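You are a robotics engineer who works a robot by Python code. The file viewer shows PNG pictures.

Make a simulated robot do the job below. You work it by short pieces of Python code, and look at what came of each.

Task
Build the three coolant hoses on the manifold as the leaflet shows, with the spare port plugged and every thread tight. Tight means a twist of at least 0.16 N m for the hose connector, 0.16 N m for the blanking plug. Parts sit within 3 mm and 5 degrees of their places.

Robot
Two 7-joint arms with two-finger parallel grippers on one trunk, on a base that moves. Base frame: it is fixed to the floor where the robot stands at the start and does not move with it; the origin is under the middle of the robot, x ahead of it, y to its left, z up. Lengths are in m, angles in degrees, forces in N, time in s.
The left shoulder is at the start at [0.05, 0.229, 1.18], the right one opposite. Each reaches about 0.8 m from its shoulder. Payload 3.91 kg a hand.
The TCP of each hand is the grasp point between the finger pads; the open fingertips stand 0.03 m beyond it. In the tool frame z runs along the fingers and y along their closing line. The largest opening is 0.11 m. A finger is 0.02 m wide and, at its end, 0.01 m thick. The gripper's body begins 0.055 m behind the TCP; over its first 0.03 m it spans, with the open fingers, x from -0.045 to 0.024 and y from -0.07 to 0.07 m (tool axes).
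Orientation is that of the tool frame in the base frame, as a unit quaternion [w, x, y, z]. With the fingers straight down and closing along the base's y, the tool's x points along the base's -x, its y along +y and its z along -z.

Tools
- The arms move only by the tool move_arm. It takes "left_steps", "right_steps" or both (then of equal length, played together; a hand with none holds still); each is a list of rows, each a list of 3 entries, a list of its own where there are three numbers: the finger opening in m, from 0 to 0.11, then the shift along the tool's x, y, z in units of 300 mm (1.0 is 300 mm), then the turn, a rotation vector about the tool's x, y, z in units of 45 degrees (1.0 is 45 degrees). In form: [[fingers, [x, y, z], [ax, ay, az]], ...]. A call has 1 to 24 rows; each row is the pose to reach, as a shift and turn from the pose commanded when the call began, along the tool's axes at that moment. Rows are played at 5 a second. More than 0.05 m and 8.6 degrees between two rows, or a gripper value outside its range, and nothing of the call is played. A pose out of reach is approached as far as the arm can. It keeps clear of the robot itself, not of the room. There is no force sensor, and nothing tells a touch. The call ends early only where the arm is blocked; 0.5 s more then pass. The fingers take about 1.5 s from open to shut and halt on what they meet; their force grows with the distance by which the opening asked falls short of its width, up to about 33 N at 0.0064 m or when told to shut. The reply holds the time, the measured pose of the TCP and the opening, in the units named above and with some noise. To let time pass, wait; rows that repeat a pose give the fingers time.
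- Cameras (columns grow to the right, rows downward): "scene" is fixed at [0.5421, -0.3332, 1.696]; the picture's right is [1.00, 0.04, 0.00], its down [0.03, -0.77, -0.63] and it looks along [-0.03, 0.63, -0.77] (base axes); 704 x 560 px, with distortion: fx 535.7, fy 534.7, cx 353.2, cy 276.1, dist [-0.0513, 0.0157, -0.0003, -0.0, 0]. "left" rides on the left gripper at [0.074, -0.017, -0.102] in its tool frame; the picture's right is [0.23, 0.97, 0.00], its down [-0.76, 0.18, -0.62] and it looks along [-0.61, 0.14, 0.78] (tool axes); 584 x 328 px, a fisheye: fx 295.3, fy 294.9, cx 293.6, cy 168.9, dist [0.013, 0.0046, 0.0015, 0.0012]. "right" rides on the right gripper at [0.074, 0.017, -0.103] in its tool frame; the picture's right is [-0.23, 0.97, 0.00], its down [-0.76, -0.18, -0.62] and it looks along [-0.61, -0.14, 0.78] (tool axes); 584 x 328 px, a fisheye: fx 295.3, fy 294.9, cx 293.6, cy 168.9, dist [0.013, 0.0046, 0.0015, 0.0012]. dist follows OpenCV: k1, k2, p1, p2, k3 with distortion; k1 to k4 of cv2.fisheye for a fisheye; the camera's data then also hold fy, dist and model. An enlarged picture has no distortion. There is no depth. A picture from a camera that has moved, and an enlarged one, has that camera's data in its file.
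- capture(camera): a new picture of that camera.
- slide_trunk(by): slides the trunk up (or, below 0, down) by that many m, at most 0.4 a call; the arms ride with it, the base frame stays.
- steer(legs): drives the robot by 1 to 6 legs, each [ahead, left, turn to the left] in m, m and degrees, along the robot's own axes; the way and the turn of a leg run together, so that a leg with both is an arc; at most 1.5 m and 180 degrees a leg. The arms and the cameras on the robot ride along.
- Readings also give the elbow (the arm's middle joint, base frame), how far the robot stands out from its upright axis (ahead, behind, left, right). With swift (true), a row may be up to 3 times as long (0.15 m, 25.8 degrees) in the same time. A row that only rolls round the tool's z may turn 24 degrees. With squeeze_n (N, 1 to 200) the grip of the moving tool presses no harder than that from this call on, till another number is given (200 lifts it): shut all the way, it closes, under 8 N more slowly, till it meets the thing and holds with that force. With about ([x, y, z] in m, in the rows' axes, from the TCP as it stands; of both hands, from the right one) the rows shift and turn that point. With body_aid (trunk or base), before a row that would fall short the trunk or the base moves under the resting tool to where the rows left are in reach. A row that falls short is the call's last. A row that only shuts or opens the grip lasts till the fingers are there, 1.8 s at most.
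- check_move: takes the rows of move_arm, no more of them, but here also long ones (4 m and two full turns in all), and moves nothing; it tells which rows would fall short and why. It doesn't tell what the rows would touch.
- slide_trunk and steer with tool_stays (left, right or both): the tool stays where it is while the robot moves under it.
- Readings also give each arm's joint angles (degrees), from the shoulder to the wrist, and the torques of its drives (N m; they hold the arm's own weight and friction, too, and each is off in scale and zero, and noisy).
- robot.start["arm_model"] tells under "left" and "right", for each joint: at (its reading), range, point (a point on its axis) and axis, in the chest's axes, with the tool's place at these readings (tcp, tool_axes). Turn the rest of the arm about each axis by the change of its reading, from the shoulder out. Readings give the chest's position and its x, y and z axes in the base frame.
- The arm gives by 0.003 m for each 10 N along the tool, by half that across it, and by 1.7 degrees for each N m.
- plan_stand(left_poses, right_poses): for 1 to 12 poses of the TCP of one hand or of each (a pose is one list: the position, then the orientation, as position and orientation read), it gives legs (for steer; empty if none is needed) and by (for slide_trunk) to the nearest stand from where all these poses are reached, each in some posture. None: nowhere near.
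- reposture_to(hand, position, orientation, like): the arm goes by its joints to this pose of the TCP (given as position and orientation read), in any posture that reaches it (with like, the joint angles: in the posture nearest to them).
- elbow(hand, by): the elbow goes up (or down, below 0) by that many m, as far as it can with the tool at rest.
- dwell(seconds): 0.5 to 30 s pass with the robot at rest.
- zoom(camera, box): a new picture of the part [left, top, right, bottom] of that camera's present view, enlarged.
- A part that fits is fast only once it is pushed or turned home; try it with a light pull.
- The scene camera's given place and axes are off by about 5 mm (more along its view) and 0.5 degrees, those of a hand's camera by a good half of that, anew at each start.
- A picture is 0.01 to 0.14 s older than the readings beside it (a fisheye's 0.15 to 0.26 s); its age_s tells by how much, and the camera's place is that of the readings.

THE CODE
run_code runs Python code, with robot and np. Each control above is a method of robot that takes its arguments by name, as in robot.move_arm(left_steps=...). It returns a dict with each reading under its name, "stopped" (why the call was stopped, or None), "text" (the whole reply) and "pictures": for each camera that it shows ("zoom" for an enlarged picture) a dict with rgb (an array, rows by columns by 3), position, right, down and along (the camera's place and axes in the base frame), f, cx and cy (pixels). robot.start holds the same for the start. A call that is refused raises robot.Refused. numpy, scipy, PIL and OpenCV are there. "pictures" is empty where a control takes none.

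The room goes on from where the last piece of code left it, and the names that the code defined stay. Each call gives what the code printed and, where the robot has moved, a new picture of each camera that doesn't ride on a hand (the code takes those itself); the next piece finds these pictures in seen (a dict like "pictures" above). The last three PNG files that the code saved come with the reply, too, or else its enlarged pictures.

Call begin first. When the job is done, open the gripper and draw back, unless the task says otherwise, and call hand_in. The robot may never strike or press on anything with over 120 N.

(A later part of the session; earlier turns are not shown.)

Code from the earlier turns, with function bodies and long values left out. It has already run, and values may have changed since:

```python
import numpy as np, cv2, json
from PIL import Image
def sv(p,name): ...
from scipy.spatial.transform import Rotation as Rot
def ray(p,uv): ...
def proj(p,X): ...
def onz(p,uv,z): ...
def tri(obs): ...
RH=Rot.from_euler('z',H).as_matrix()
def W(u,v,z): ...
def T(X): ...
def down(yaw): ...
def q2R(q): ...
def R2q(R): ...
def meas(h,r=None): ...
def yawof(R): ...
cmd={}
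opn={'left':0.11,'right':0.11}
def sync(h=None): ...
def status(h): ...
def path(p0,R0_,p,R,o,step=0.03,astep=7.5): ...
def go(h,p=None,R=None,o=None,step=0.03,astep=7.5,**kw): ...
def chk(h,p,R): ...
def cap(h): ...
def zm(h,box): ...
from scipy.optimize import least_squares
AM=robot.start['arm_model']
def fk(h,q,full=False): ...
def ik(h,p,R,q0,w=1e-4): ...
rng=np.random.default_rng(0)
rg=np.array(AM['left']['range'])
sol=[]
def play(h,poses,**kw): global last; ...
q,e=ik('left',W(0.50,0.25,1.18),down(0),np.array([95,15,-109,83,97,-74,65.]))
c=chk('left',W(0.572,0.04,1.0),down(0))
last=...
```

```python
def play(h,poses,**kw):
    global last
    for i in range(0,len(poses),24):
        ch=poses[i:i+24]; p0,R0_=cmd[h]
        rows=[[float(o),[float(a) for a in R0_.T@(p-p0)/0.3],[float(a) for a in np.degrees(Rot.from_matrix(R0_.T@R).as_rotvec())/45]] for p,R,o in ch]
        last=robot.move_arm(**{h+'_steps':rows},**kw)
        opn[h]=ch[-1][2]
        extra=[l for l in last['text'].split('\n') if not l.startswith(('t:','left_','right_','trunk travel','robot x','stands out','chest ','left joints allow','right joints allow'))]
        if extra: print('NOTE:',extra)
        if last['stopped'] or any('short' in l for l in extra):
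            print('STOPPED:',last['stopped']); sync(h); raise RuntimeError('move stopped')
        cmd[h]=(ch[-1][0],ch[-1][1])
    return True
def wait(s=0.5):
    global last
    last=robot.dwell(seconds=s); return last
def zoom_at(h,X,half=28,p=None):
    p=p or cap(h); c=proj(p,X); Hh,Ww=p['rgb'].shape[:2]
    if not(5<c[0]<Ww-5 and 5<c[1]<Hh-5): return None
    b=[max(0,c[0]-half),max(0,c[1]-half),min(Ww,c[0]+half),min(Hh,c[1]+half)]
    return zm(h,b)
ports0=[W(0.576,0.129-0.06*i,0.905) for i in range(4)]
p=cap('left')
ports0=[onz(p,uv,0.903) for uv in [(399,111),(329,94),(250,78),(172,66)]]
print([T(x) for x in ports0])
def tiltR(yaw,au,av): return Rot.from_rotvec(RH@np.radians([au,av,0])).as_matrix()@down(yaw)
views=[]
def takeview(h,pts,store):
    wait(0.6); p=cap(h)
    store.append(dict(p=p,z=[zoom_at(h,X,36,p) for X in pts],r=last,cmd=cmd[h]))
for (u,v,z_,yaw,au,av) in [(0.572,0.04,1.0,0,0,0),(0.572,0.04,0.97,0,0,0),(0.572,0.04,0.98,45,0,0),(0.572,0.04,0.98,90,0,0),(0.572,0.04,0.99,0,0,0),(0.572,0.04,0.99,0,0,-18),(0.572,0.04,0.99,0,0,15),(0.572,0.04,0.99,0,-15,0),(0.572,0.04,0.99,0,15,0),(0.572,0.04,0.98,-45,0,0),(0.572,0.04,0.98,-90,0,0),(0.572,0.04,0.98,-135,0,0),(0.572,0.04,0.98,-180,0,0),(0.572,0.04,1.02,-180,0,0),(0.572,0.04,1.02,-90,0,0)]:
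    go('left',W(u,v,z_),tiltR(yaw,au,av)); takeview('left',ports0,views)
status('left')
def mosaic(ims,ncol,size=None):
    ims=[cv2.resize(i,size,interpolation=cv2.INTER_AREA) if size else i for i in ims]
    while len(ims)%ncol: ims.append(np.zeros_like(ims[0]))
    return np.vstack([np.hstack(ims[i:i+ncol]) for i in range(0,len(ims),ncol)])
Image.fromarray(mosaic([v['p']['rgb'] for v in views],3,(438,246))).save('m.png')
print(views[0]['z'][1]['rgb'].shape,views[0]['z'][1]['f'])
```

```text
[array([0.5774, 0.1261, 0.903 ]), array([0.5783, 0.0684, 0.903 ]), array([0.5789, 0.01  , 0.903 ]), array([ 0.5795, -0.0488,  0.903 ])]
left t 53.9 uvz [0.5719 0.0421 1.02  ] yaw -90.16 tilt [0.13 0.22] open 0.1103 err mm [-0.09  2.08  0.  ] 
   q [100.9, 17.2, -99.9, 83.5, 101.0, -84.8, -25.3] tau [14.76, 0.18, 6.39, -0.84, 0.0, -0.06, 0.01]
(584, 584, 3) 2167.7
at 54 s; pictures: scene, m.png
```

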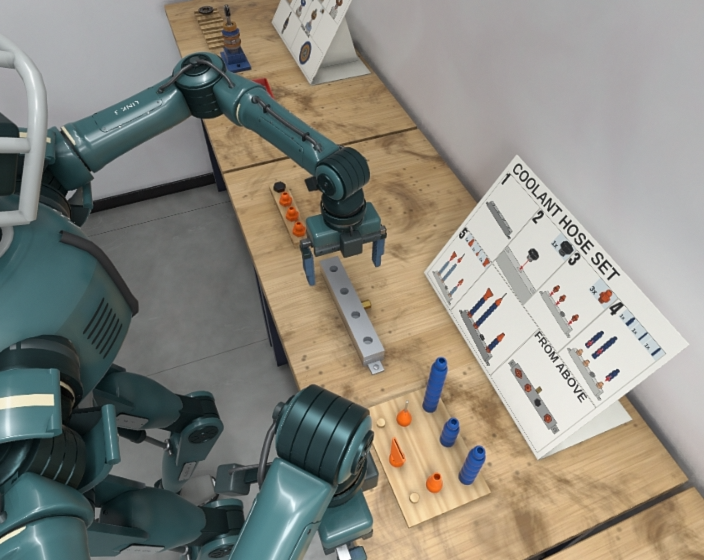

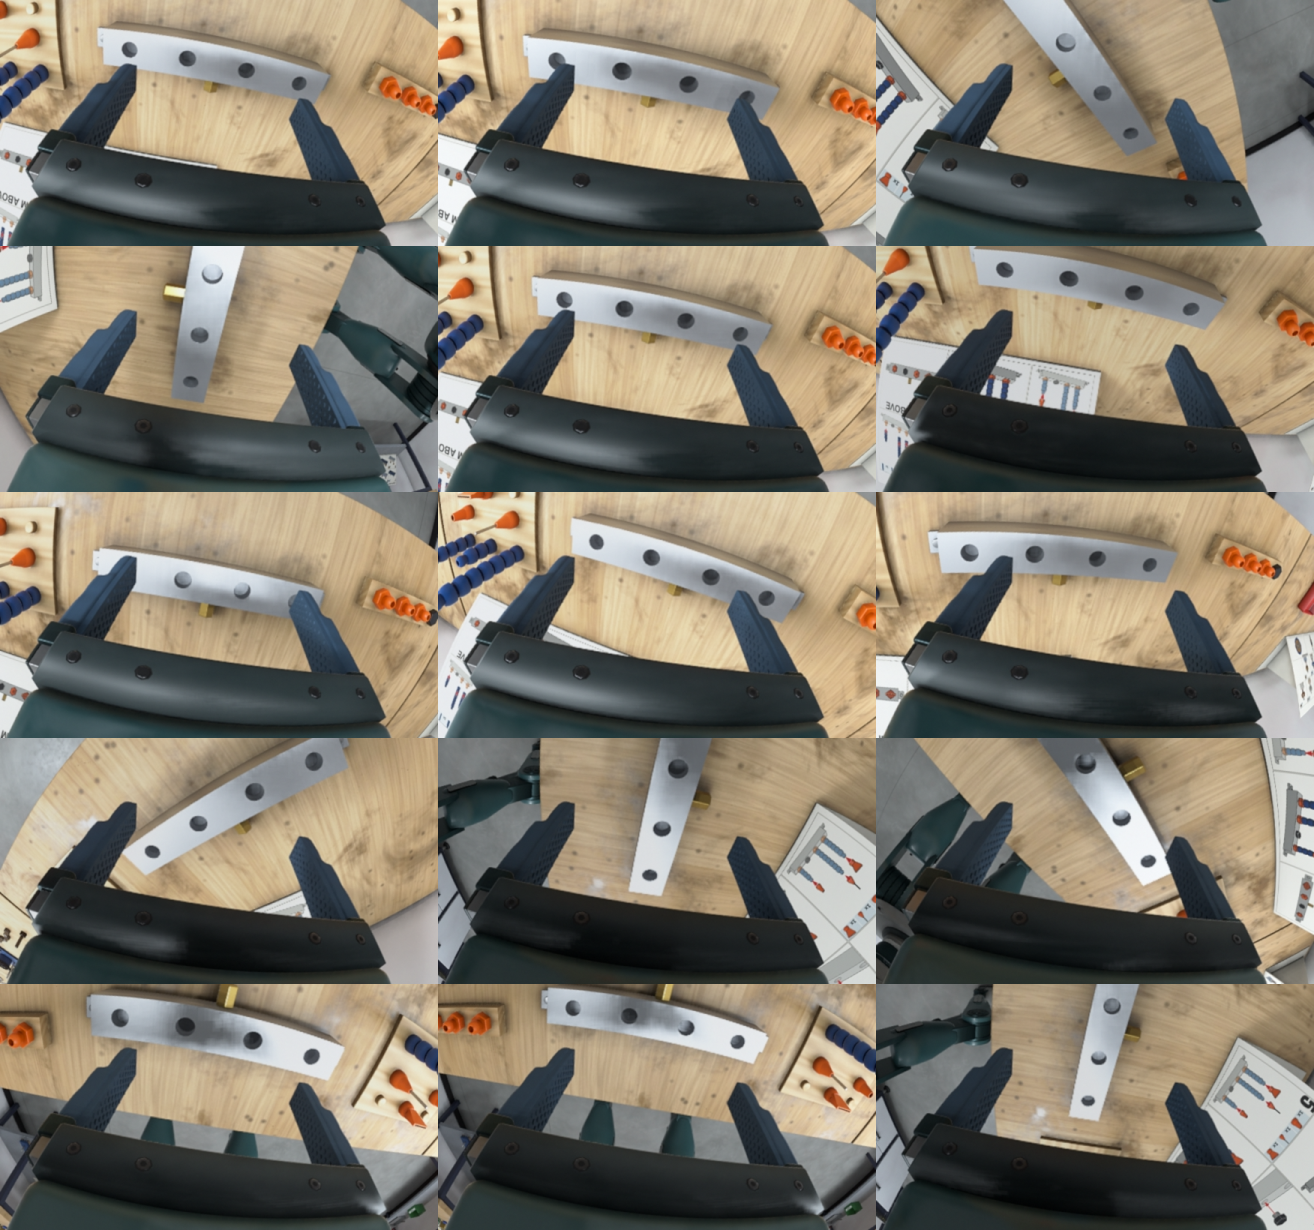

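```python
from scipy import ndimage as ndi
def ortho(p,X,half=0.016,res=0.0001):
    # picture of the plane z=X[2]; rows: -u (top = far), cols: -v
    n=int(round(half/res)); g=np.arange(-n,n+1)*res
    UU,VV=np.meshgrid(-g,-g,indexing='ij')
    P=X+(np.c_[UU.ravel(),VV.ravel(),0*UU.ravel()])@RH.T
    uv=proj(p,P).reshape(2*n+1,2*n+1,2).astype(np.float32)
    im=cv2.remap(p['rgb'],uv[...,0],uv[...,1],cv2.INTER_LINEAR)
    return im,(lambda c,r: X+RH@np.array([-(r-n)*res,-(c-n)*res,0]))
def fitcircle(im,rmin,rmax,maxoff=70):
    g=im.astype(float)
    g=ndi.gaussian_filter(g,(1.5,1.5,0))
    gy=np.gradient(g,axis=0); gx=np.gradient(g,axis=1)
    mag=np.sqrt((gx**2+gy**2).sum(2)); k=np.argmax(gx**2+gy**2,2)
    gxx=np.take_along_axis(gx,k[...,None],2)[...,0]; gyy=np.take_along_axis(gy,k[...,None],2)[...,0]
    th=2*np.arctan2(gyy,gxx); w=np.minimum(mag,3.0)
    F=w*np.exp(1j*th); n=im.shape[0]//2
    from scipy.signal import fftconvolve
    best=(-1,)
    for r in np.arange(rmin,rmax+1,1.5):
        m=int(r+4); yy,xx=np.mgrid[-m:m+1,-m:m+1]; rr=np.hypot(xx,yy)
        K=np.exp(-(rr-r)**2/2/1.2**2)*np.exp(-2j*np.arctan2(yy,xx)); K/=np.abs(K).sum()
        S=fftconvolve(F,K,mode='same').real
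        S=S[n-maxoff:n+maxoff+1,n-maxoff:n+maxoff+1]
        i=np.unravel_index(S.argmax(),S.shape)
        if S[i]>best[0]: best=(S[i],i[1]+n-maxoff,i[0]+n-maxoff,r)
    s,cx,cy,r=best
    a=np.linspace(0,2*np.pi,120,endpoint=False); d=np.arange(-5,5.01,0.25)
    for it in range(2):
        xs=cx+np.outer(np.cos(a),r+d); ys=cy+np.outer(np.sin(a),r+d)
        pr=ndi.map_coordinates(mag,[ys,xs],order=1); j=pr.argmax(1); ok=(j>0)&(j<len(d)-1)&(pr.max(1)>1.0)
        px=xs[np.arange(len(a)),j][ok]; py=ys[np.arange(len(a)),j][ok]
        if ok.sum()<20: return cx,cy,r,s,0
        sol=least_squares(lambda x:np.hypot(px-x[0],py-x[1])-x[2],[cx,cy,r],loss='cauchy',f_scale=0.7)
        cx,cy,r=sol.x
    return cx,cy,r,s,(np.abs(sol.fun)<1.5).sum()/len(a)
def detect(views,pts,rmin,rmax,name='m.png'):
    obs=[];ims=[]
    for vi,v in enumerate(views):
        for k,z in enumerate(v['z']):
            if z is None: continue
            im,back=ortho(z,pts[k]); cx,cy,r,s,fr=fitcircle(im,rmin,rmax)
            X=back(cx,cy); good=fr>0.8
            if good: obs.append((vi,k,z,proj(z,X),r,X))
            im=im.copy(); cv2.circle(im,(int(cx*16),int(cy*16)),int(r*16),(0,255,0) if good else (255,0,0),1,cv2.LINE_AA,4)
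            cv2.putText(im,f'{vi},{k} {r:.1f} {fr:.2f}',(5,25),0,0.8,(255,255,0),2); ims.append(im)
    Image.fromarray(mosaic(ims,9,(150,150))).save(name)
    return obs
obsL=detect(views,ports0,60,82)
print(len(obsL))
def corr(p,x):
    # x: rotvec (rad) and shift in the camera's own axes
    M=np.array([p['right'],p['down'],p['along']]).T
    U,_,Vt=np.linalg.svd(M); M=U@Vt
    M2=M@Rot.from_rotvec(x[:3]).as_matrix()
    q=dict(p); q['position']=np.array(p['position'])+M@x[3:6]; q['right'],q['down'],q['along']=M2.T
    return q
def calib(views,obs,pts):
    # zooms share the axes of the camera?
    def f(x):
        P=x[6:].reshape(-1,3); out=[]
        for vi,k,z,uv,r,_ in obs:
            zc=corrz(z,views[vi]['p'],x[:6]); d=np.linalg.norm(P[k]-zc['position'])
            out+=list((proj(zc,P[k])-uv)/z['f']*d*1000)
        return np.r_[out,x[:3]/0.005*0.1,x[3:6]/0.003*0.1]
    s=least_squares(f,np.r_[np.zeros(6),np.ravel(pts)],loss='soft_l1',f_scale=0.4,x_scale=0.001)
    return s
def corrz(z,p,x):
    pc=corr(p,x); M=np.array([p['right'],p['down'],p['along']]).T; M2=np.array([pc['right'],pc['down'],pc['along']]).T
    A=M2@np.linalg.inv(M); q=dict(z); q['position']=np.array(z['position'])+pc['position']-p['position']
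    for k in ('right','down','along'): q[k]=A@z[k]
    return q
print(views[0]['p']['along'],views[0]['z'][0]['along'])
s=calib(views,obsL,ports0); xL=s.x[:6]; ports=s.x[6:].reshape(-1,3)
print(np.degrees(xL[:3]),xL[3:]*1000); print(np.array([T(x) for x in ports])); print(np.linalg.norm(np.diff(ports,axis=0),axis=1))
for (vi,k,*_),e in zip(obsL,s.fun[:-6].reshape(-1,2)): print(vi,k,np.round(e,2),end=' | ')
```

```text
41
[ 0.5013  0.3677 -0.7833] [ 0.5013  0.3677 -0.7833]
[-0.1244 -0.2474  0.3996] [ 1.8389 -0.5969 -2.3514]
[[ 0.5842  0.1358  0.8895]
 [ 0.5844  0.0727  0.8898]
 [ 0.5845  0.0096  0.8897]
 [ 0.5846 -0.0535  0.8896]]
[0.0631 0.063  0.0632]
0 0 [-0.13  1.16] | 0 1 [-0.41  1.18] | 0 2 [-0.6   1.11] | 0 3 [-0.92  1.03] | 1 1 [ 0.36 -0.24] | 1 2 [ 0.37 -0.28] | 2 1 [ 0.18 -0.44] | 2 2 [ 0.21 -0.16] | 3 1 [-0.23 -0.13] | 3 2 [-0.27 -0.03] | 4 0 [-1.28  0.82] | 4 1 [-1.42  0.7 ] | 4 2 [-1.54  0.44] | 4 3 [-1.78  0.17] | 5 0 [ 0.09 -0.54] | 5 1 [ 0.15 -0.19] | 5 2 [ 0.36 -0.1 ] | 5 3 [ 0.67 -0.16] | 6 1 [ 0.14 -0.32] | 6 2 [-0.2 -0.5] | 7 0 [ 0.37 -0.11] | 7 1 [ 0.14 -0.03] | 7 2 [ 0.18 -0.04] | 7 3 [ 0.11 -0.31] | 8 0 [0.62 0.08] | 8 1 [0.39 0.23] | 8 2 [0.24 0.13] | 8 3 [ 0.2  -0.02] | 9 0 [-0.42 -0.17] | 9 1 [-0.4  -0.15] | 9 2 [-0.24 -0.3 ] | 9 3 [-0.09 -0.68] | 10 1 [0.88 1.75] | 10 2 [0.95 1.17] | 10 3 [1.   0.73] | 11 1 [-0.36  0.25] | 11 2 [-0.21  0.19] | 11 3 [-0.16  0.14] | 14 1 [ 0.13 -0.93] | 14 2 [ 0.05 -0.57] | 14 3 [-0.05 -0.48] |
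at 54 s; pictures: m.png
```

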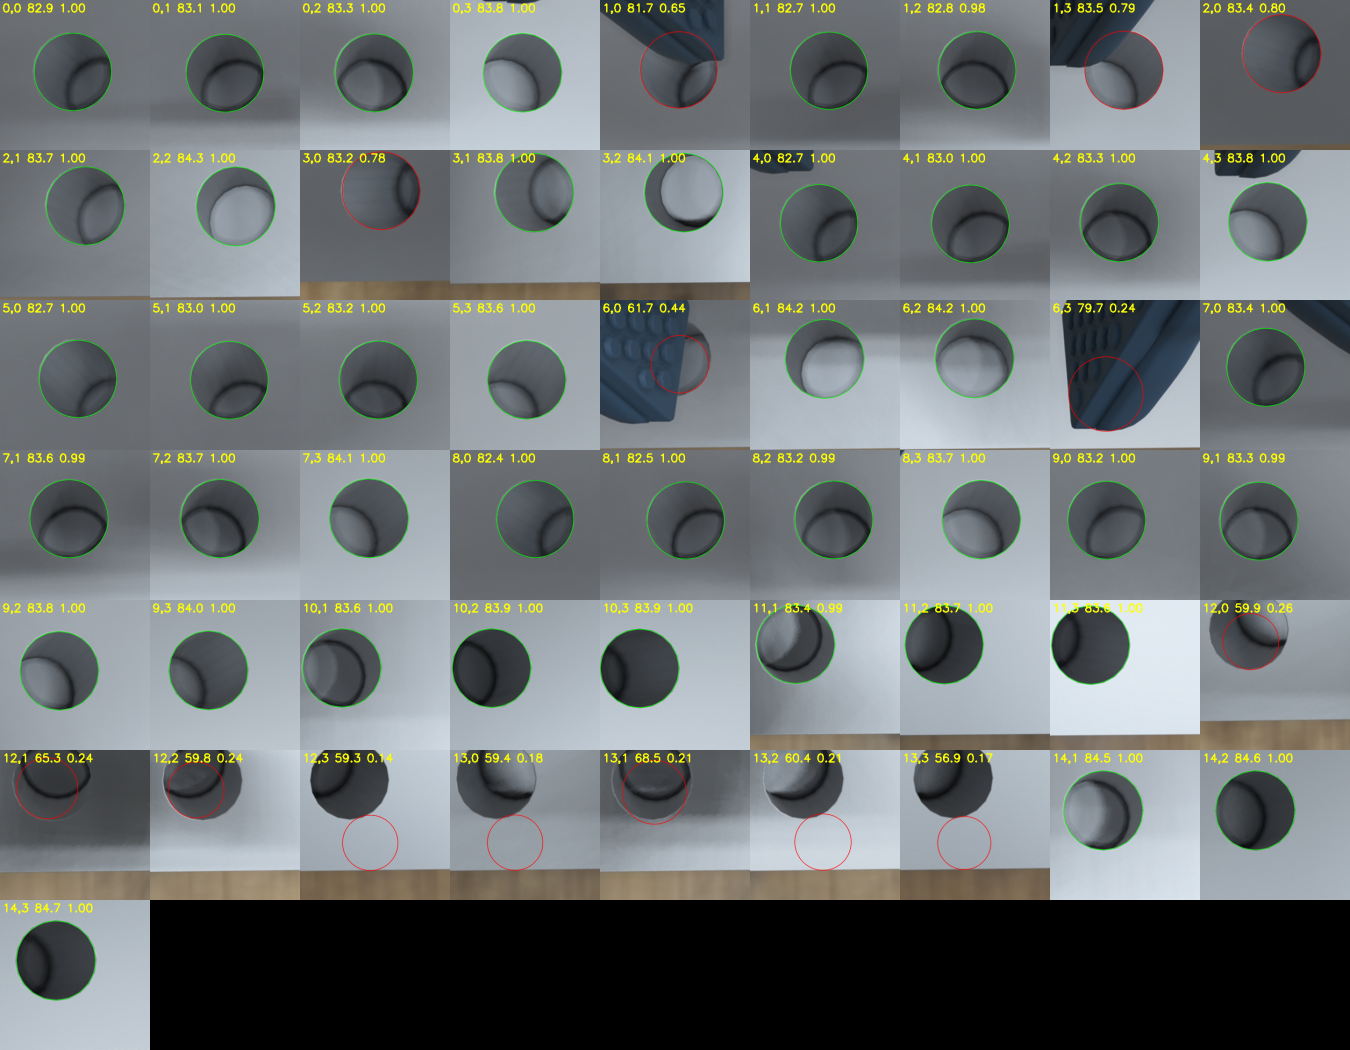

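```python
obsL=detect(views,ports,80,100)
s=calib(views,obsL,ports); xL=s.x[:6]; ports=s.x[6:].reshape(-1,3)
print(np.degrees(xL[:3]),xL[3:]*1000); print(np.array([T(x) for x in ports])); print(np.linalg.norm(np.diff(ports,axis=0),axis=1), np.mean([o[4] for o in obsL]))
def camM(p): 
    M=np.array([p['right'],p['down'],p['along']]).T; U,_,Vt=np.linalg.svd(M); return U@Vt
# mount as given
mt=[];mR=[]
for v in views:
    p,R=meas('left',v['r']); mt.append(R.T@(v['p']['position']-p)); mR.append(R.T@camM(v['p']))
mount={'left':(np.mean(mt,0),Rot.from_matrix(mR).mean().as_matrix())}
print(mount, np.std(mt,0))
def toolfromcam(h,p):
    R=camM(p)@mount[h][1].T; return p['position']-R@mount[h][0],R
for vi,v in enumerate(views):
    ob=[o for o in obsL if o[0]==vi]
    d=np.mean([T(onz(corrz(o[2],v['p'],xL),o[3],ports[o[1]][2])-ports[o[1]]) for o in ob],0)*1000
    p,R=toolfromcam('left',v['p']); pf,Rf=fk('left',v['r']['left_joint angles'])
    print(vi,'seen-fit',np.round(d[:2],2),'read-cmd',np.round(T(p-v['cmd'][0])*1000,2),np.round(np.degrees(T(Rot.from_matrix(R@v['cmd'][1].T).as_rotvec())),2),'fk-read',np.round(T(pf-p)*1000,2),np.round(np.degrees(T(Rot.from_matrix(Rf@R.T).as_rotvec())),2), v['r']['chest position'])
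```

```text
[-0.3511 -0.2025  0.4234] [ 1.7403 -1.1891  3.2329]
[[ 0.5842  0.1319  0.8939]
 [ 0.5841  0.0714  0.8943]
 [ 0.5843  0.0111  0.8943]
 [ 0.5844 -0.0493  0.894 ]]
[0.0605 0.0602 0.0605] 89.63215081265561
{'left': (array([ 0.0739, -0.0174, -0.1021]), array([[ 0.2271, -0.7615, -0.6071],
       [ 0.9739,  0.1773,  0.142 ],
       [-0.0005, -0.6235,  0.7818]]))} [0.0011 0.0008 0.001 ]
0 seen-fit [-0.85  0.37] read-cmd [ 0.44  0.5  -0.07] [-0.03  0.13  0.1 ] fk-read [ 0.47 -0.83 -2.25] [-0.06  0.01  0.03] [0.0744, 0.0316, 1.1825]
1 seen-fit [-0.03 -0.34] read-cmd [ 1.16 -1.    0.07] [-0.03  0.11  0.08] fk-read [-0.38 -0.16 -2.01] [ 0.03 -0.   -0.01] [0.0744, 0.0316, 1.1825]
2 seen-fit [0.02 0.21] read-cmd [ 0.73 -0.44  0.48] [-0.07 -0.07  0.01] fk-read [ 0.02 -0.46 -3.9 ] [-0.04  0.05  0.08] [0.0738, 0.0321, 1.1835]
3 seen-fit [-0.71 -0.03] read-cmd [-0.13  0.06 -0.48] [-0.06 -0.04 -0.03] fk-read [ 0.71 -0.48 -3.98] [-0.04  0.01 -0.04] [0.0741, 0.0316, 1.185]
4 seen-fit [-0.77  1.29] read-cmd [-0.1   1.43 -0.  ] [-0.25  0.03 -0.06] fk-read [ 0.46 -1.62  1.56] [ 0.13  0.01 -0.1 ] [0.0747, 0.0324, 1.1786]
5 seen-fit [ 0.35 -0.14] read-cmd [ 0.07 -1.47  1.98] [-0.16  0.02 -0.2 ] fk-read [-0.17 -0.13  0.08] [-0.07 -0.    0.1 ] [0.0747, 0.0324, 1.1786]
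6 seen-fit [0.55 0.13] read-cmd [ 1.31 -1.07  0.43] [ 0.08 -0.06 -0.07] fk-read [-0.35 -0.28  0.46] [-0.06  0.01  0.04] [0.0736, 0.0317, 1.1807]
7 seen-fit [ 0.23 -0.05] read-cmd [ 1.06 -0.5   1.2 ] [0.15 0.05 0.19] fk-read [-0.09 -0.3  -1.82] [ 0.02 -0.04  0.04] [0.0744, 0.0318, 1.1808]
8 seen-fit [ 0.   -0.28] read-cmd [1.12 0.28 0.14] [-0.21 -0.08  0.01] fk-read [-0.39 -0.66 -2.64] [ 0.15 -0.02  0.01] [0.0744, 0.0323, 1.1828]
9 seen-fit [ 0.34 -0.17] read-cmd [1.09 0.63 0.8 ] [-0.03 -0.33  0.18] fk-read [-0.09 -0.94 -1.75] [-0.02 -0.03 -0.01] [0.0744, 0.0314, 1.1814]
10 seen-fit [-1.28  0.65] read-cmd [-0.76  0.73  0.65] [ 0.13  0.01 -0.16] fk-read [ 1.18 -1.25 -0.67] [-0.06 -0.04  0.05] [0.0733, 0.0306, 1.1806]
11 seen-fit [ 0.02 -0.37] read-cmd [ 0.85 -0.65 -1.03] [ 0.12 -0.01 -0.09] fk-read [-0.25  0.19 -4.83] [-0.01  0.08  0.15] [0.0735, 0.0322, 1.1846]
12 seen-fit [0.08 0.21] read-cmd [ 1.02 -0.18  0.52] [ 0.1  -0.05 -0.04] fk-read [-0.56 -0.51 -1.95] [ 0.03  0.06 -0.03] [0.0756, 0.0311, 1.1806]
13 seen-fit [0.5  0.06] read-cmd [1.8  0.31 0.34] [ 0.06 -0.12  0.08] fk-read [-0.98 -0.84 -0.78] [ 0.01  0.03 -0.09] [0.0745, 0.0311, 1.1797]
14 seen-fit [ 0.33 -1.96] read-cmd [ 1.16 -0.57  0.95] [ 0.05 -0.03 -0.11] fk-read [-0.38  1.2  -1.04] [ 0.1  -0.05  0.06] [0.0745, 0.0311, 1.1801]
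at 54 s; pictures: m.png
```

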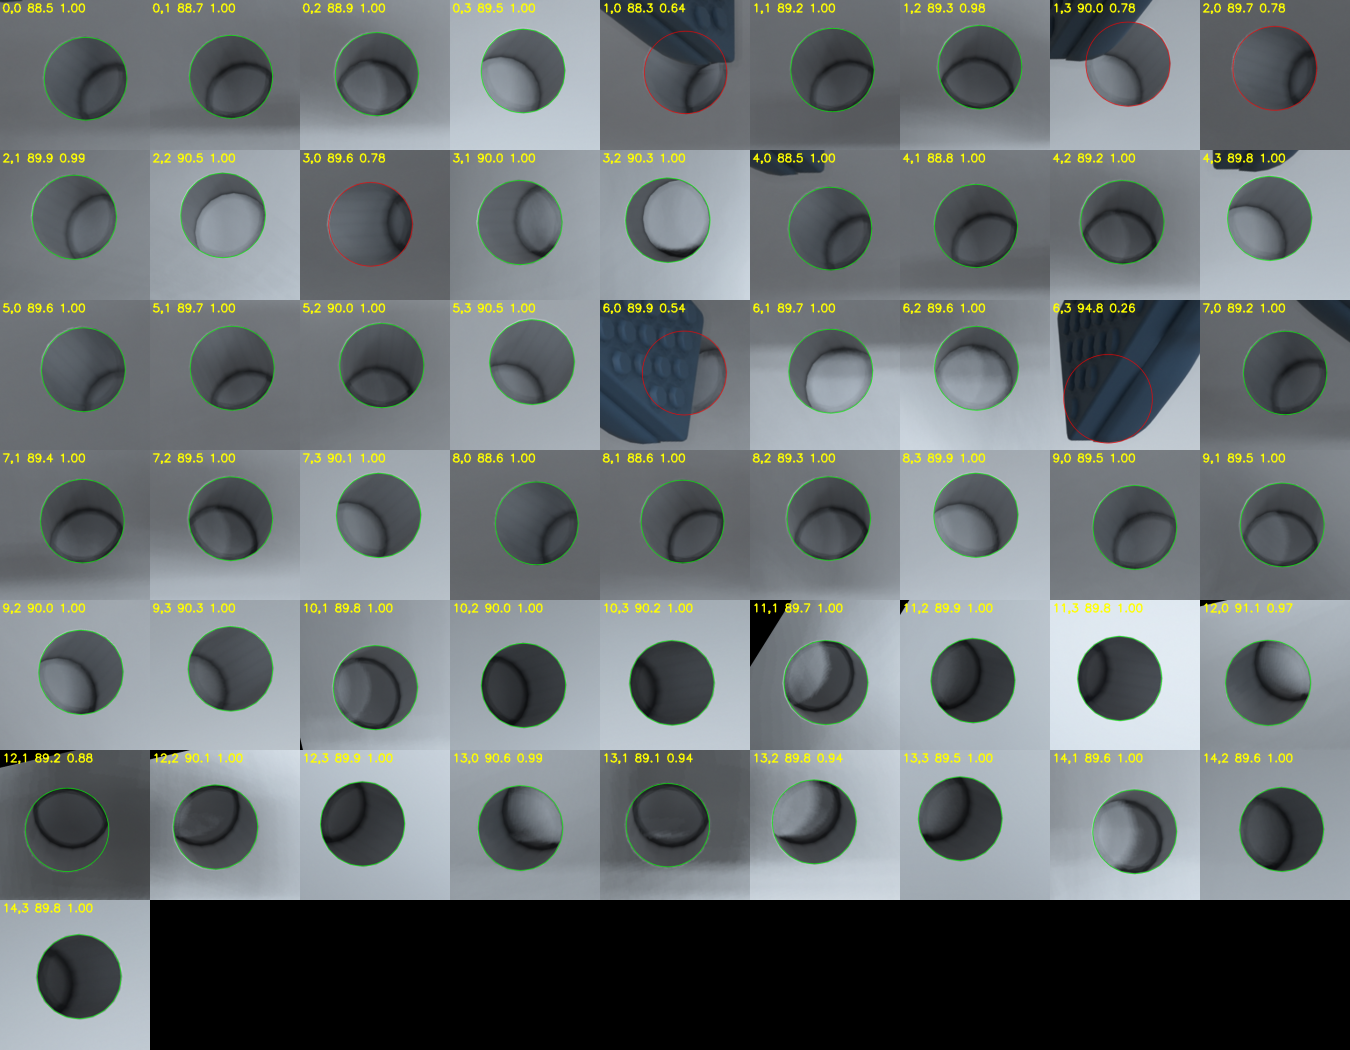

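```python
CH0=np.mean([v['r']['chest position'] for v in views],0); CHR=Rot.from_matrix([np.array(v['r']['chest axes']).T for v in views]).mean().as_matrix()
print(CH0,Rot.from_matrix(CHR).as_rotvec(degrees=True))
print([v['r']['trunk travel left (down, up)'][0] for v in views])
def fk2(h,r):
    global last
    keep=last; last={'chest axes':CHR.T,'chest position':np.r_[CH0[:2],1.1805-0.4-r['trunk travel left (down, up)'][0]]}
    o=fk(h,r[h+'_joint angles']); last=keep; return o
fkoff={'left':np.zeros(3),'right':np.zeros(3)}; fkrot={'left':np.eye(3),'right':np.eye(3)}
def sources(h,r,p):
    a=meas(h,r); b=toolfromcam(h,p); c=fk2(h,r); return a,b,(c[0]+fkoff[h],fkrot[h]@c[1])
D=[];DR=[]
for v in views:
    a,b,c=sources('left',v['r'],v['p']); D.append((a[0]+b[0])/2-c[0]); DR.append(Rot.from_matrix([a[1],b[1]]).mean().as_matrix()@c[1].T)
    print(np.round(T(a[0]-c[0])*1000,1),np.round(T(b[0]-c[0])*1000,1),np.round(T(v['cmd'][0]-c[0])*1000,1))
fkoff['left']=np.mean(D,0); fkrot['left']=Rot.from_matrix(DR).mean().as_matrix(); print(fkoff,Rot.from_matrix(fkrot['left']).as_rotvec(degrees=True))
def fused(h,r,p):
    a,b,c=sources(h,r,p)
    w=np.array([[.15,.15,.25],[.15,.15,.25],[.7,.7,.5]])
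    return w[0]*a[0]+w[1]*b[0]+w[2]*c[0], Rot.from_matrix([a[1],b[1],c[1]]).mean(weights=[.1,.2,.7]).as_matrix()
def place(z,tool,mt):
    q=dict(z); q['position']=tool[0]+tool[1]@mt[0]; q['right'],q['down'],q['along']=(tool[1]@mt[1]).T; return q
def mnt(h,x): return (mount[h][0]+x[3:6], Rot.from_rotvec(x[:3]).as_matrix()@mount[h][1])
def calib2(h,views,obs,pts,spacing=None):
    tools=[fused(h,v['r'],v['p']) for v in views]; n=len(views); m=len(pts)
    def f(x):
        P=x[6:6+3*m].reshape(-1,3); E=x[6+3*m:].reshape(n,6); out=[]; mt=mnt(h,x)
        tl=[(t[0]+e[3:],Rot.from_rotvec(e[:3]).as_matrix()@t[1]) for t,e in zip(tools,E)]
        for vi,k,z,uv,r,_ in obs:
            zc=place(z,tl[vi],mt); d=np.linalg.norm(P[k]-zc['position'])
            out+=list((proj(zc,P[k])-uv)/z['f']*d/0.00005)
        ex=[] if spacing is None else (np.linalg.norm(np.diff(P,axis=0),axis=1)-spacing)/0.00003
        return np.r_[out,x[:3]/0.005,x[3:6]/0.003,(E[:,:3]/0.001).ravel(),(E[:,3:]/0.0004).ravel(),ex]
    s=least_squares(f,np.r_[np.zeros(6),np.ravel(pts),np.zeros(6*n)],x_scale=0.001)
    sd=np.sqrt(np.diag(np.linalg.inv(s.jac.T@s.jac)))
    P=s.x[6:6+3*m].reshape(-1,3); E=s.x[6+3*m:].reshape(n,6)
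    print('rot',np.degrees(s.x[:3]),'+-',np.degrees(sd[:3]),'shift',s.x[3:6]*1000,'+-',sd[3:6]*1000); print(np.array([T(x) for x in P]),sd[6:9]*1000,np.linalg.norm(np.diff(P,axis=0),axis=1))
    print('img rms mm',np.std(s.fun[:2*len(obs)])*0.05,'pose sd',np.degrees(E[:,:3].std(0)),E[:,3:].std(0)*1000)
    return s.x[:6],P
x1,P1=calib2('left',views,obsL,ports)
x2,P2=calib2('left',views,obsL,ports,0.060)
```

```text
[0.0743 0.0317 1.1815] [ 0.      0.     23.1346]
[-0.401, -0.401, -0.401, -0.401, -0.401, -0.401, -0.401, -0.401, -0.401, -0.401, -0.401, -0.401, -0.401, -0.401, -0.401]
[-1.3 -0.4  1.2] [-0.5  0.2  0.8] [-0.9 -0.3  0.9]
[0.2 0.1 0.9] [ 0.4 -0.4  0.6] [-0.8  0.6  0.5]
[-0.8  0.5  2.7] [-0.  -0.1  2.5] [-0.8  0.3  2. ]
[-0.7  0.5  3.8] [-0.7 -0.1  2.6] [-0.6 -0.2  3.1]
[ 0.6 -0.3 -1.8] [-0.5  1.  -3. ] [-0.4 -0.4 -3. ]
[ 1.2  0.8 -2.9] [ 0.2 -0.5 -1.5] [ 0.1  1.  -3.5]
[-0.6  0.3 -1.7] [ 0.3 -0.3 -1.9] [-1.   0.7 -2.3]
[-0.7 -0.4  1.2] [ 0.1 -0.3  0.4] [-1.   0.2 -0.8]
[1.  0.1 2.2] [0.4 0.1 1.2] [-0.7 -0.2  1.1]
[-0.1 -0.2 -0.8] [0.1 0.3 0.4] [-1.  -0.3 -0.5]
[ 0.1 -0.3 -1.7] [-1.2  0.6 -0.7] [-0.4 -0.1 -1.4]
[0.5 0.7 5. ] [ 0.2 -0.8  3.4] [-0.6 -0.1  4.5]
[-1.6 -0.4  0.1] [ 0.5 -0.1  0.5] [-0.5  0.1  0. ]
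[ 0.6  0.8 -2. ] [ 1.   0.2 -0.6] [-0.8 -0.1 -1. ]
[-0.9  0.8 -1.3] [ 0.4 -1.8 -0.4] [-0.8 -1.2 -1.3]
{'left': array([-0.0001, -0.    ,  0.0003]), 'right': array([0., 0., 0.])} [ 0.0068  0.0034 -0.0166]
rot [-0.236   0.0822  0.1803] +- [0.0352 0.0715 0.18  ] shift [-0.1218  0.9809  0.6449] +- [0.6061 0.3169 1.0255]
[[ 0.5837  0.1343  0.8913]
 [ 0.5841  0.0725  0.8914]
 [ 0.5845  0.0107  0.8913]
 [ 0.5849 -0.0511  0.8913]] [0.3626 0.6928 1.0771] [0.0618 0.0618 0.0618]
img rms mm 0.01783960598170765 pose sd [0.0205 0.0129 0.0187] [0.2004 0.2133 0.7339]
rot [-0.2378  0.0754  0.172 ] +- [0.0357 0.0727 0.1817] shift [-2.2537  1.4401  3.4188] +- [0.2643 0.2895 0.7428]
[[ 0.5834  0.1315  0.8944]
 [ 0.5838  0.0715  0.8944]
 [ 0.5842  0.0116  0.8944]
 [ 0.5845 -0.0485  0.8944]] [0.301  0.1467 0.7412] [0.06 0.06 0.06]
img rms mm 0.019240236088114395 pose sd [0.0211 0.0135 0.0196] [0.201  0.2186 0.811 ]
at 54 s; pictures: none, as the robot has not moved
```

```python
_f=fused
cm={id(v['r']):v['cmd'] for v in views}
def fused(h,r,p,c0=None):
    a,b,c=sources(h,r,p); c0=c0 or cm.get(id(r))
    if c0 is None:
        w=np.array([[.15,.15,.5],[.15,.15,.5],[.7,.7,0]]); P=w[0]*a[0]+w[1]*b[0]+w[2]*c[0]
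    else:
        w=np.array([[.15,.15,.2],[.15,.15,.2],[.7,.7,0]]); P=w[0]*a[0]+w[1]*b[0]+w[2]*c[0]; P[2]+=0.6*c0[0][2]
    return P, Rot.from_matrix([a[1],b[1],c[1]]).mean(weights=[.1,.2,.7]).as_matrix()
x1,P1=calib2('left',views,obsL,ports)
x2,P2=calib2('left',views,obsL,ports,0.060)
go('left',W(0.572,0.04,1.02),down(0)); wait(0.6)
fz={}
fz[0.11]=(zm('left',[130,70,210,150]),zm('left',[365,115,445,195]))
go('left',o=0.0); wait(0.6); print(last['left_opening'])
p=cap('left'); sv(p,'l.png'); fz[0]=(zm('left',[250,75,340,165]),)
Image.fromarray(mosaic([fz[0.11][0]['rgb'],fz[0.11][1]['rgb']],2)).save('m.png'); sv(fz[0][0],'z1.png')
```

```text
rot [-0.2198  0.1573  0.2026] +- [0.0357 0.0725 0.1814] shift [-1.9793  1.4051  2.913 ] +- [0.6047 0.3134 1.0251]
[[ 0.5835  0.1322  0.893 ]
 [ 0.5839  0.0718  0.8931]
 [ 0.5842  0.0113  0.893 ]
 [ 0.5846 -0.0491  0.8929]] [0.3594 0.6925 1.0765] [0.0604 0.0604 0.0605]
img rms mm 0.016214661403781663 pose sd [0.0153 0.0101 0.0174] [0.2069 0.2036 0.3145]
rot [-0.221   0.1553  0.2009] +- [0.0357 0.0728 0.1818] shift [-2.5088  1.5157  3.6101] +- [0.2648 0.2891 0.7428]
[[ 0.5834  0.1315  0.8938]
 [ 0.5838  0.0715  0.8938]
 [ 0.5841  0.0115  0.8938]
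 [ 0.5845 -0.0485  0.8937]] [0.3012 0.1467 0.7413] [0.06 0.06 0.06]
img rms mm 0.016196187731266083 pose sd [0.0144 0.01   0.0178] [0.2063 0.2042 0.3205]
0.0001
at 60 s; pictures: scene, l.png, m.png, z1.png
```

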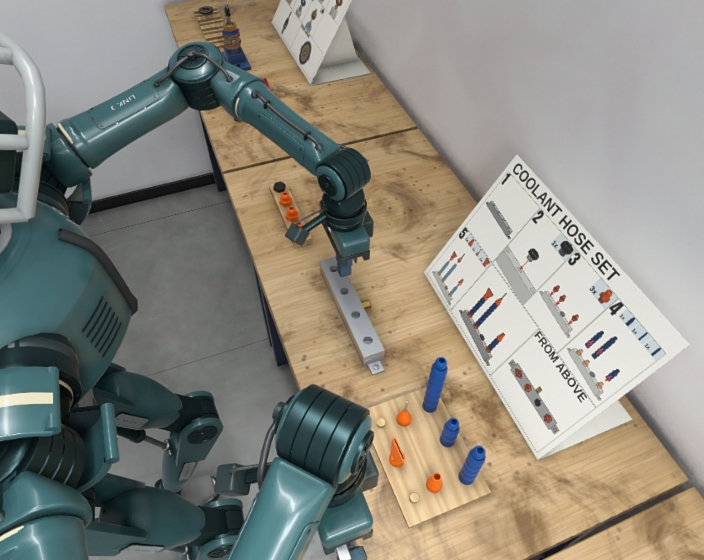

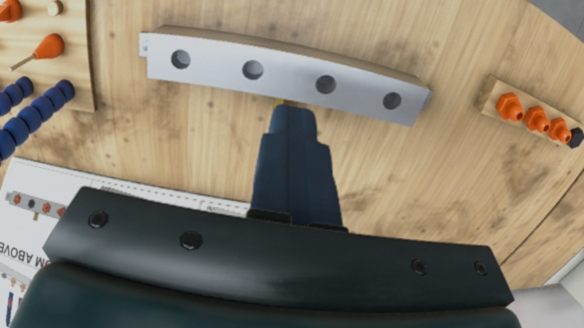

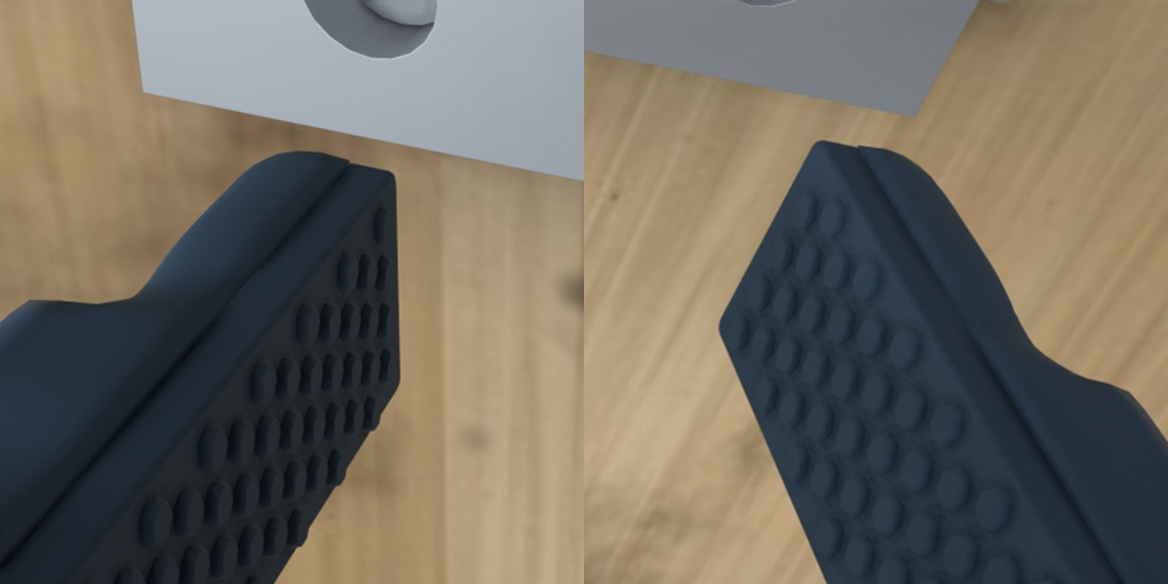

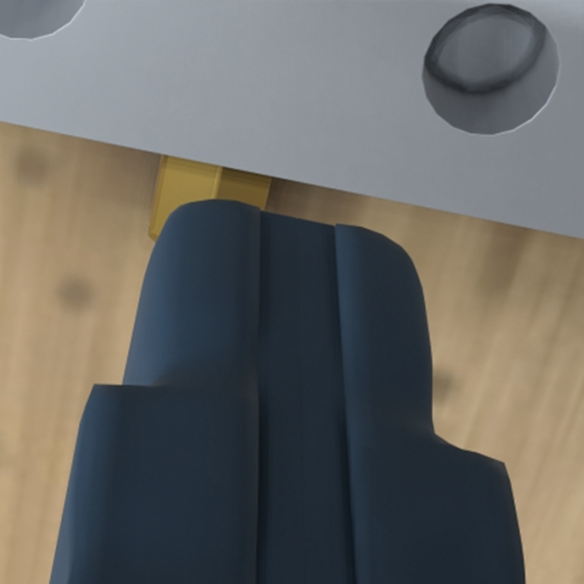

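```python
MT={'left':mnt('left',x2)}; ports=P2.copy()
I3=(np.zeros(3),np.eye(3))
def intool(h,z): return place(z,I3,MT[h])
def onplane(p,uv,ax,val):
    o,d=ray(p,uv); return o+d*(val-o[ax])/d[ax]
for z,uvs,y in [(fz[0.11][0],[(396,172),(400,388)],-0.055),(fz[0.11][1],[(236,140),(135,328)],0.055)]:
    for uv in uvs: print(onplane(intool('left',z),uv,1,y)*1000)
print(onplane(intool('left',fz[0][0]),(298,218),2,0.03)*1000)
def look(h,pts=(),half=36):
    wait(0.6); p=cap(h); tl=fused(h,last,p,cmd[h])
    zs=[zoom_at(h,X,half,place(p,tl,MT[h])) for X in pts]
    return dict(p=place(p,tl,MT[h]),z=[None if z is None else place(z,tl,MT[h]) for z in zs],tool=tl,r=last,cmd=cmd[h])
go('left',W(0.55,0.34,1.0),down(0),o=0.11)
v=look('left'); sv(v['p'],'l.png'); status('left')
```

```text
[ 10.85  -55.     27.337]
[ -8.4483 -55.      27.1446]
[10.574  55.     27.7307]
[-8.688  55.     27.8337]
[ 9.548   0.2049 30.    ]
left t 63.1 uvz [0.5488 0.3383 0.9974] yaw -0.16 tilt [ 0.09 -0.14] open 0.1102 err mm [-1.21 -1.74 -2.6 ] 
   q [107.7, 60.7, -112.0, 97.5, 97.8, -82.4, 34.3] tau [11.36, -2.6, 6.65, -0.46, 0.01, -0.06, 0.05]
at 63 s; pictures: scene, l.png
```

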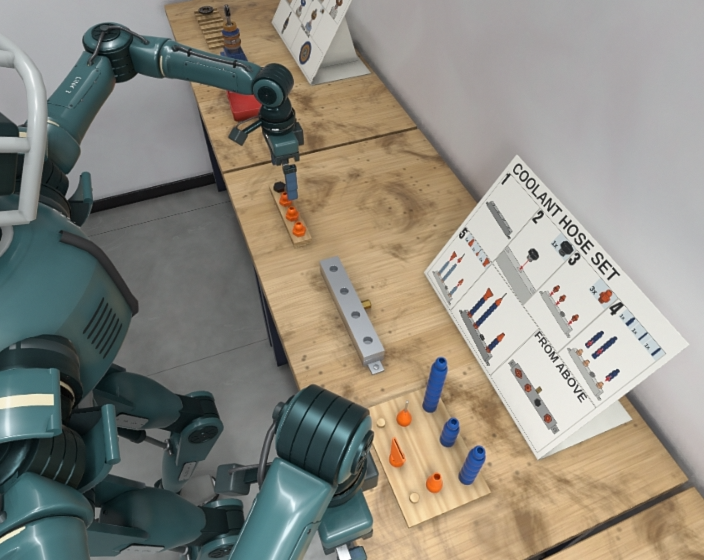

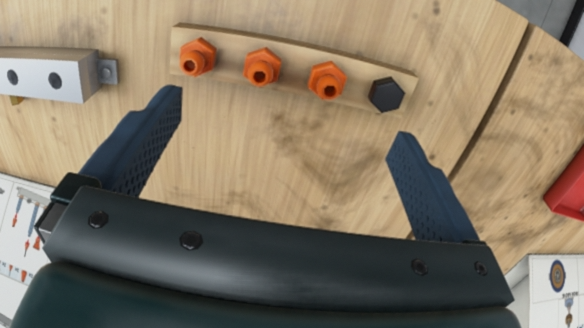

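```python
rack0=[onz(v['p'],uv,0.89) for uv in [(386,95),(327,82),(262,68),(197,58)]]
print([T(x) for x in rack0])
rv=[]
for (u,v_,z_,yaw) in [(0.555,0.385,0.975,0),(0.555,0.30,0.975,0),(0.555,0.30,0.975,-180),(0.555,0.385,0.975,-180)]:
    if abs(yaw-yawof(cmd['left'][1]))%360>170 and abs(yaw-yawof(cmd['left'][1]))%360<190: go('left',R=down(-90))
    go('left',W(u,v_,z_),down(yaw)); rv.append(look('left',rack0,40)); status('left')
Image.fromarray(mosaic([rv[0]['z'][0]['rgb'],rv[0]['z'][1]['rgb'],rv[3]['z'][0]['rgb'],rv[3]['z'][1]['rgb']],2)).save('m.png')
Image.fromarray(mosaic([rv[1]['z'][2]['rgb'],rv[1]['z'][3]['rgb'],rv[2]['z'][2]['rgb'],rv[2]['z'][3]['rgb']],2)).save('m2.png')
```

```text
[array([0.5501, 0.4139, 0.89  ]), array([0.5516, 0.3656, 0.89  ]), array([0.5513, 0.3163, 0.89  ]), array([0.5518, 0.2671, 0.89  ])]
left t 64.5 uvz [0.5542 0.385  0.9746] yaw -0.16 tilt [ 0.09 -0.14] open 0.1102 err mm [-0.83 -0.03 -0.4 ] 
   q [105.4, 63.5, -114.1, 92.1, 96.7, -79.5, 26.2] tau [11.55, -2.51, 6.85, -0.09, -0.05, -0.03, 0.05]
left t 66.1 uvz [0.5558 0.3015 0.9748] yaw -0.16 tilt [ 0.09 -0.14] open 0.1102 err mm [ 0.79  1.5  -0.2 ] 
   q [106.1, 55.1, -114.2, 97.8, 97.8, -78.0, 39.5] tau [11.53, -1.14, 6.62, -0.54, 0.06, -0.03, 0.0]
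left t 72.2 uvz [0.5555 0.2987 0.9745] yaw 179.84 tilt [-0.02 -0.11] open 0.1102 err mm [ 0.47 -1.29 -0.5 ] 
   q [100.8, 55.8, -107.9, 97.4, 95.0, -80.5, -140.0] tau [12.32, -1.34, 6.72, -0.42, -0.04, -0.04, 0.09]
left t 73.8 uvz [0.5558 0.3841 0.9754] yaw 179.84 tilt [-0.02 -0.11] open 0.1102 err mm [ 0.75 -0.92  0.4 ] 
   q [103.3, 63.6, -110.3, 91.8, 95.7, -81.6, -153.6] tau [10.95, -2.4, 6.96, -0.26, -0.03, -0.02, 0.1]
at 74 s; pictures: scene, m.png, m2.png
```

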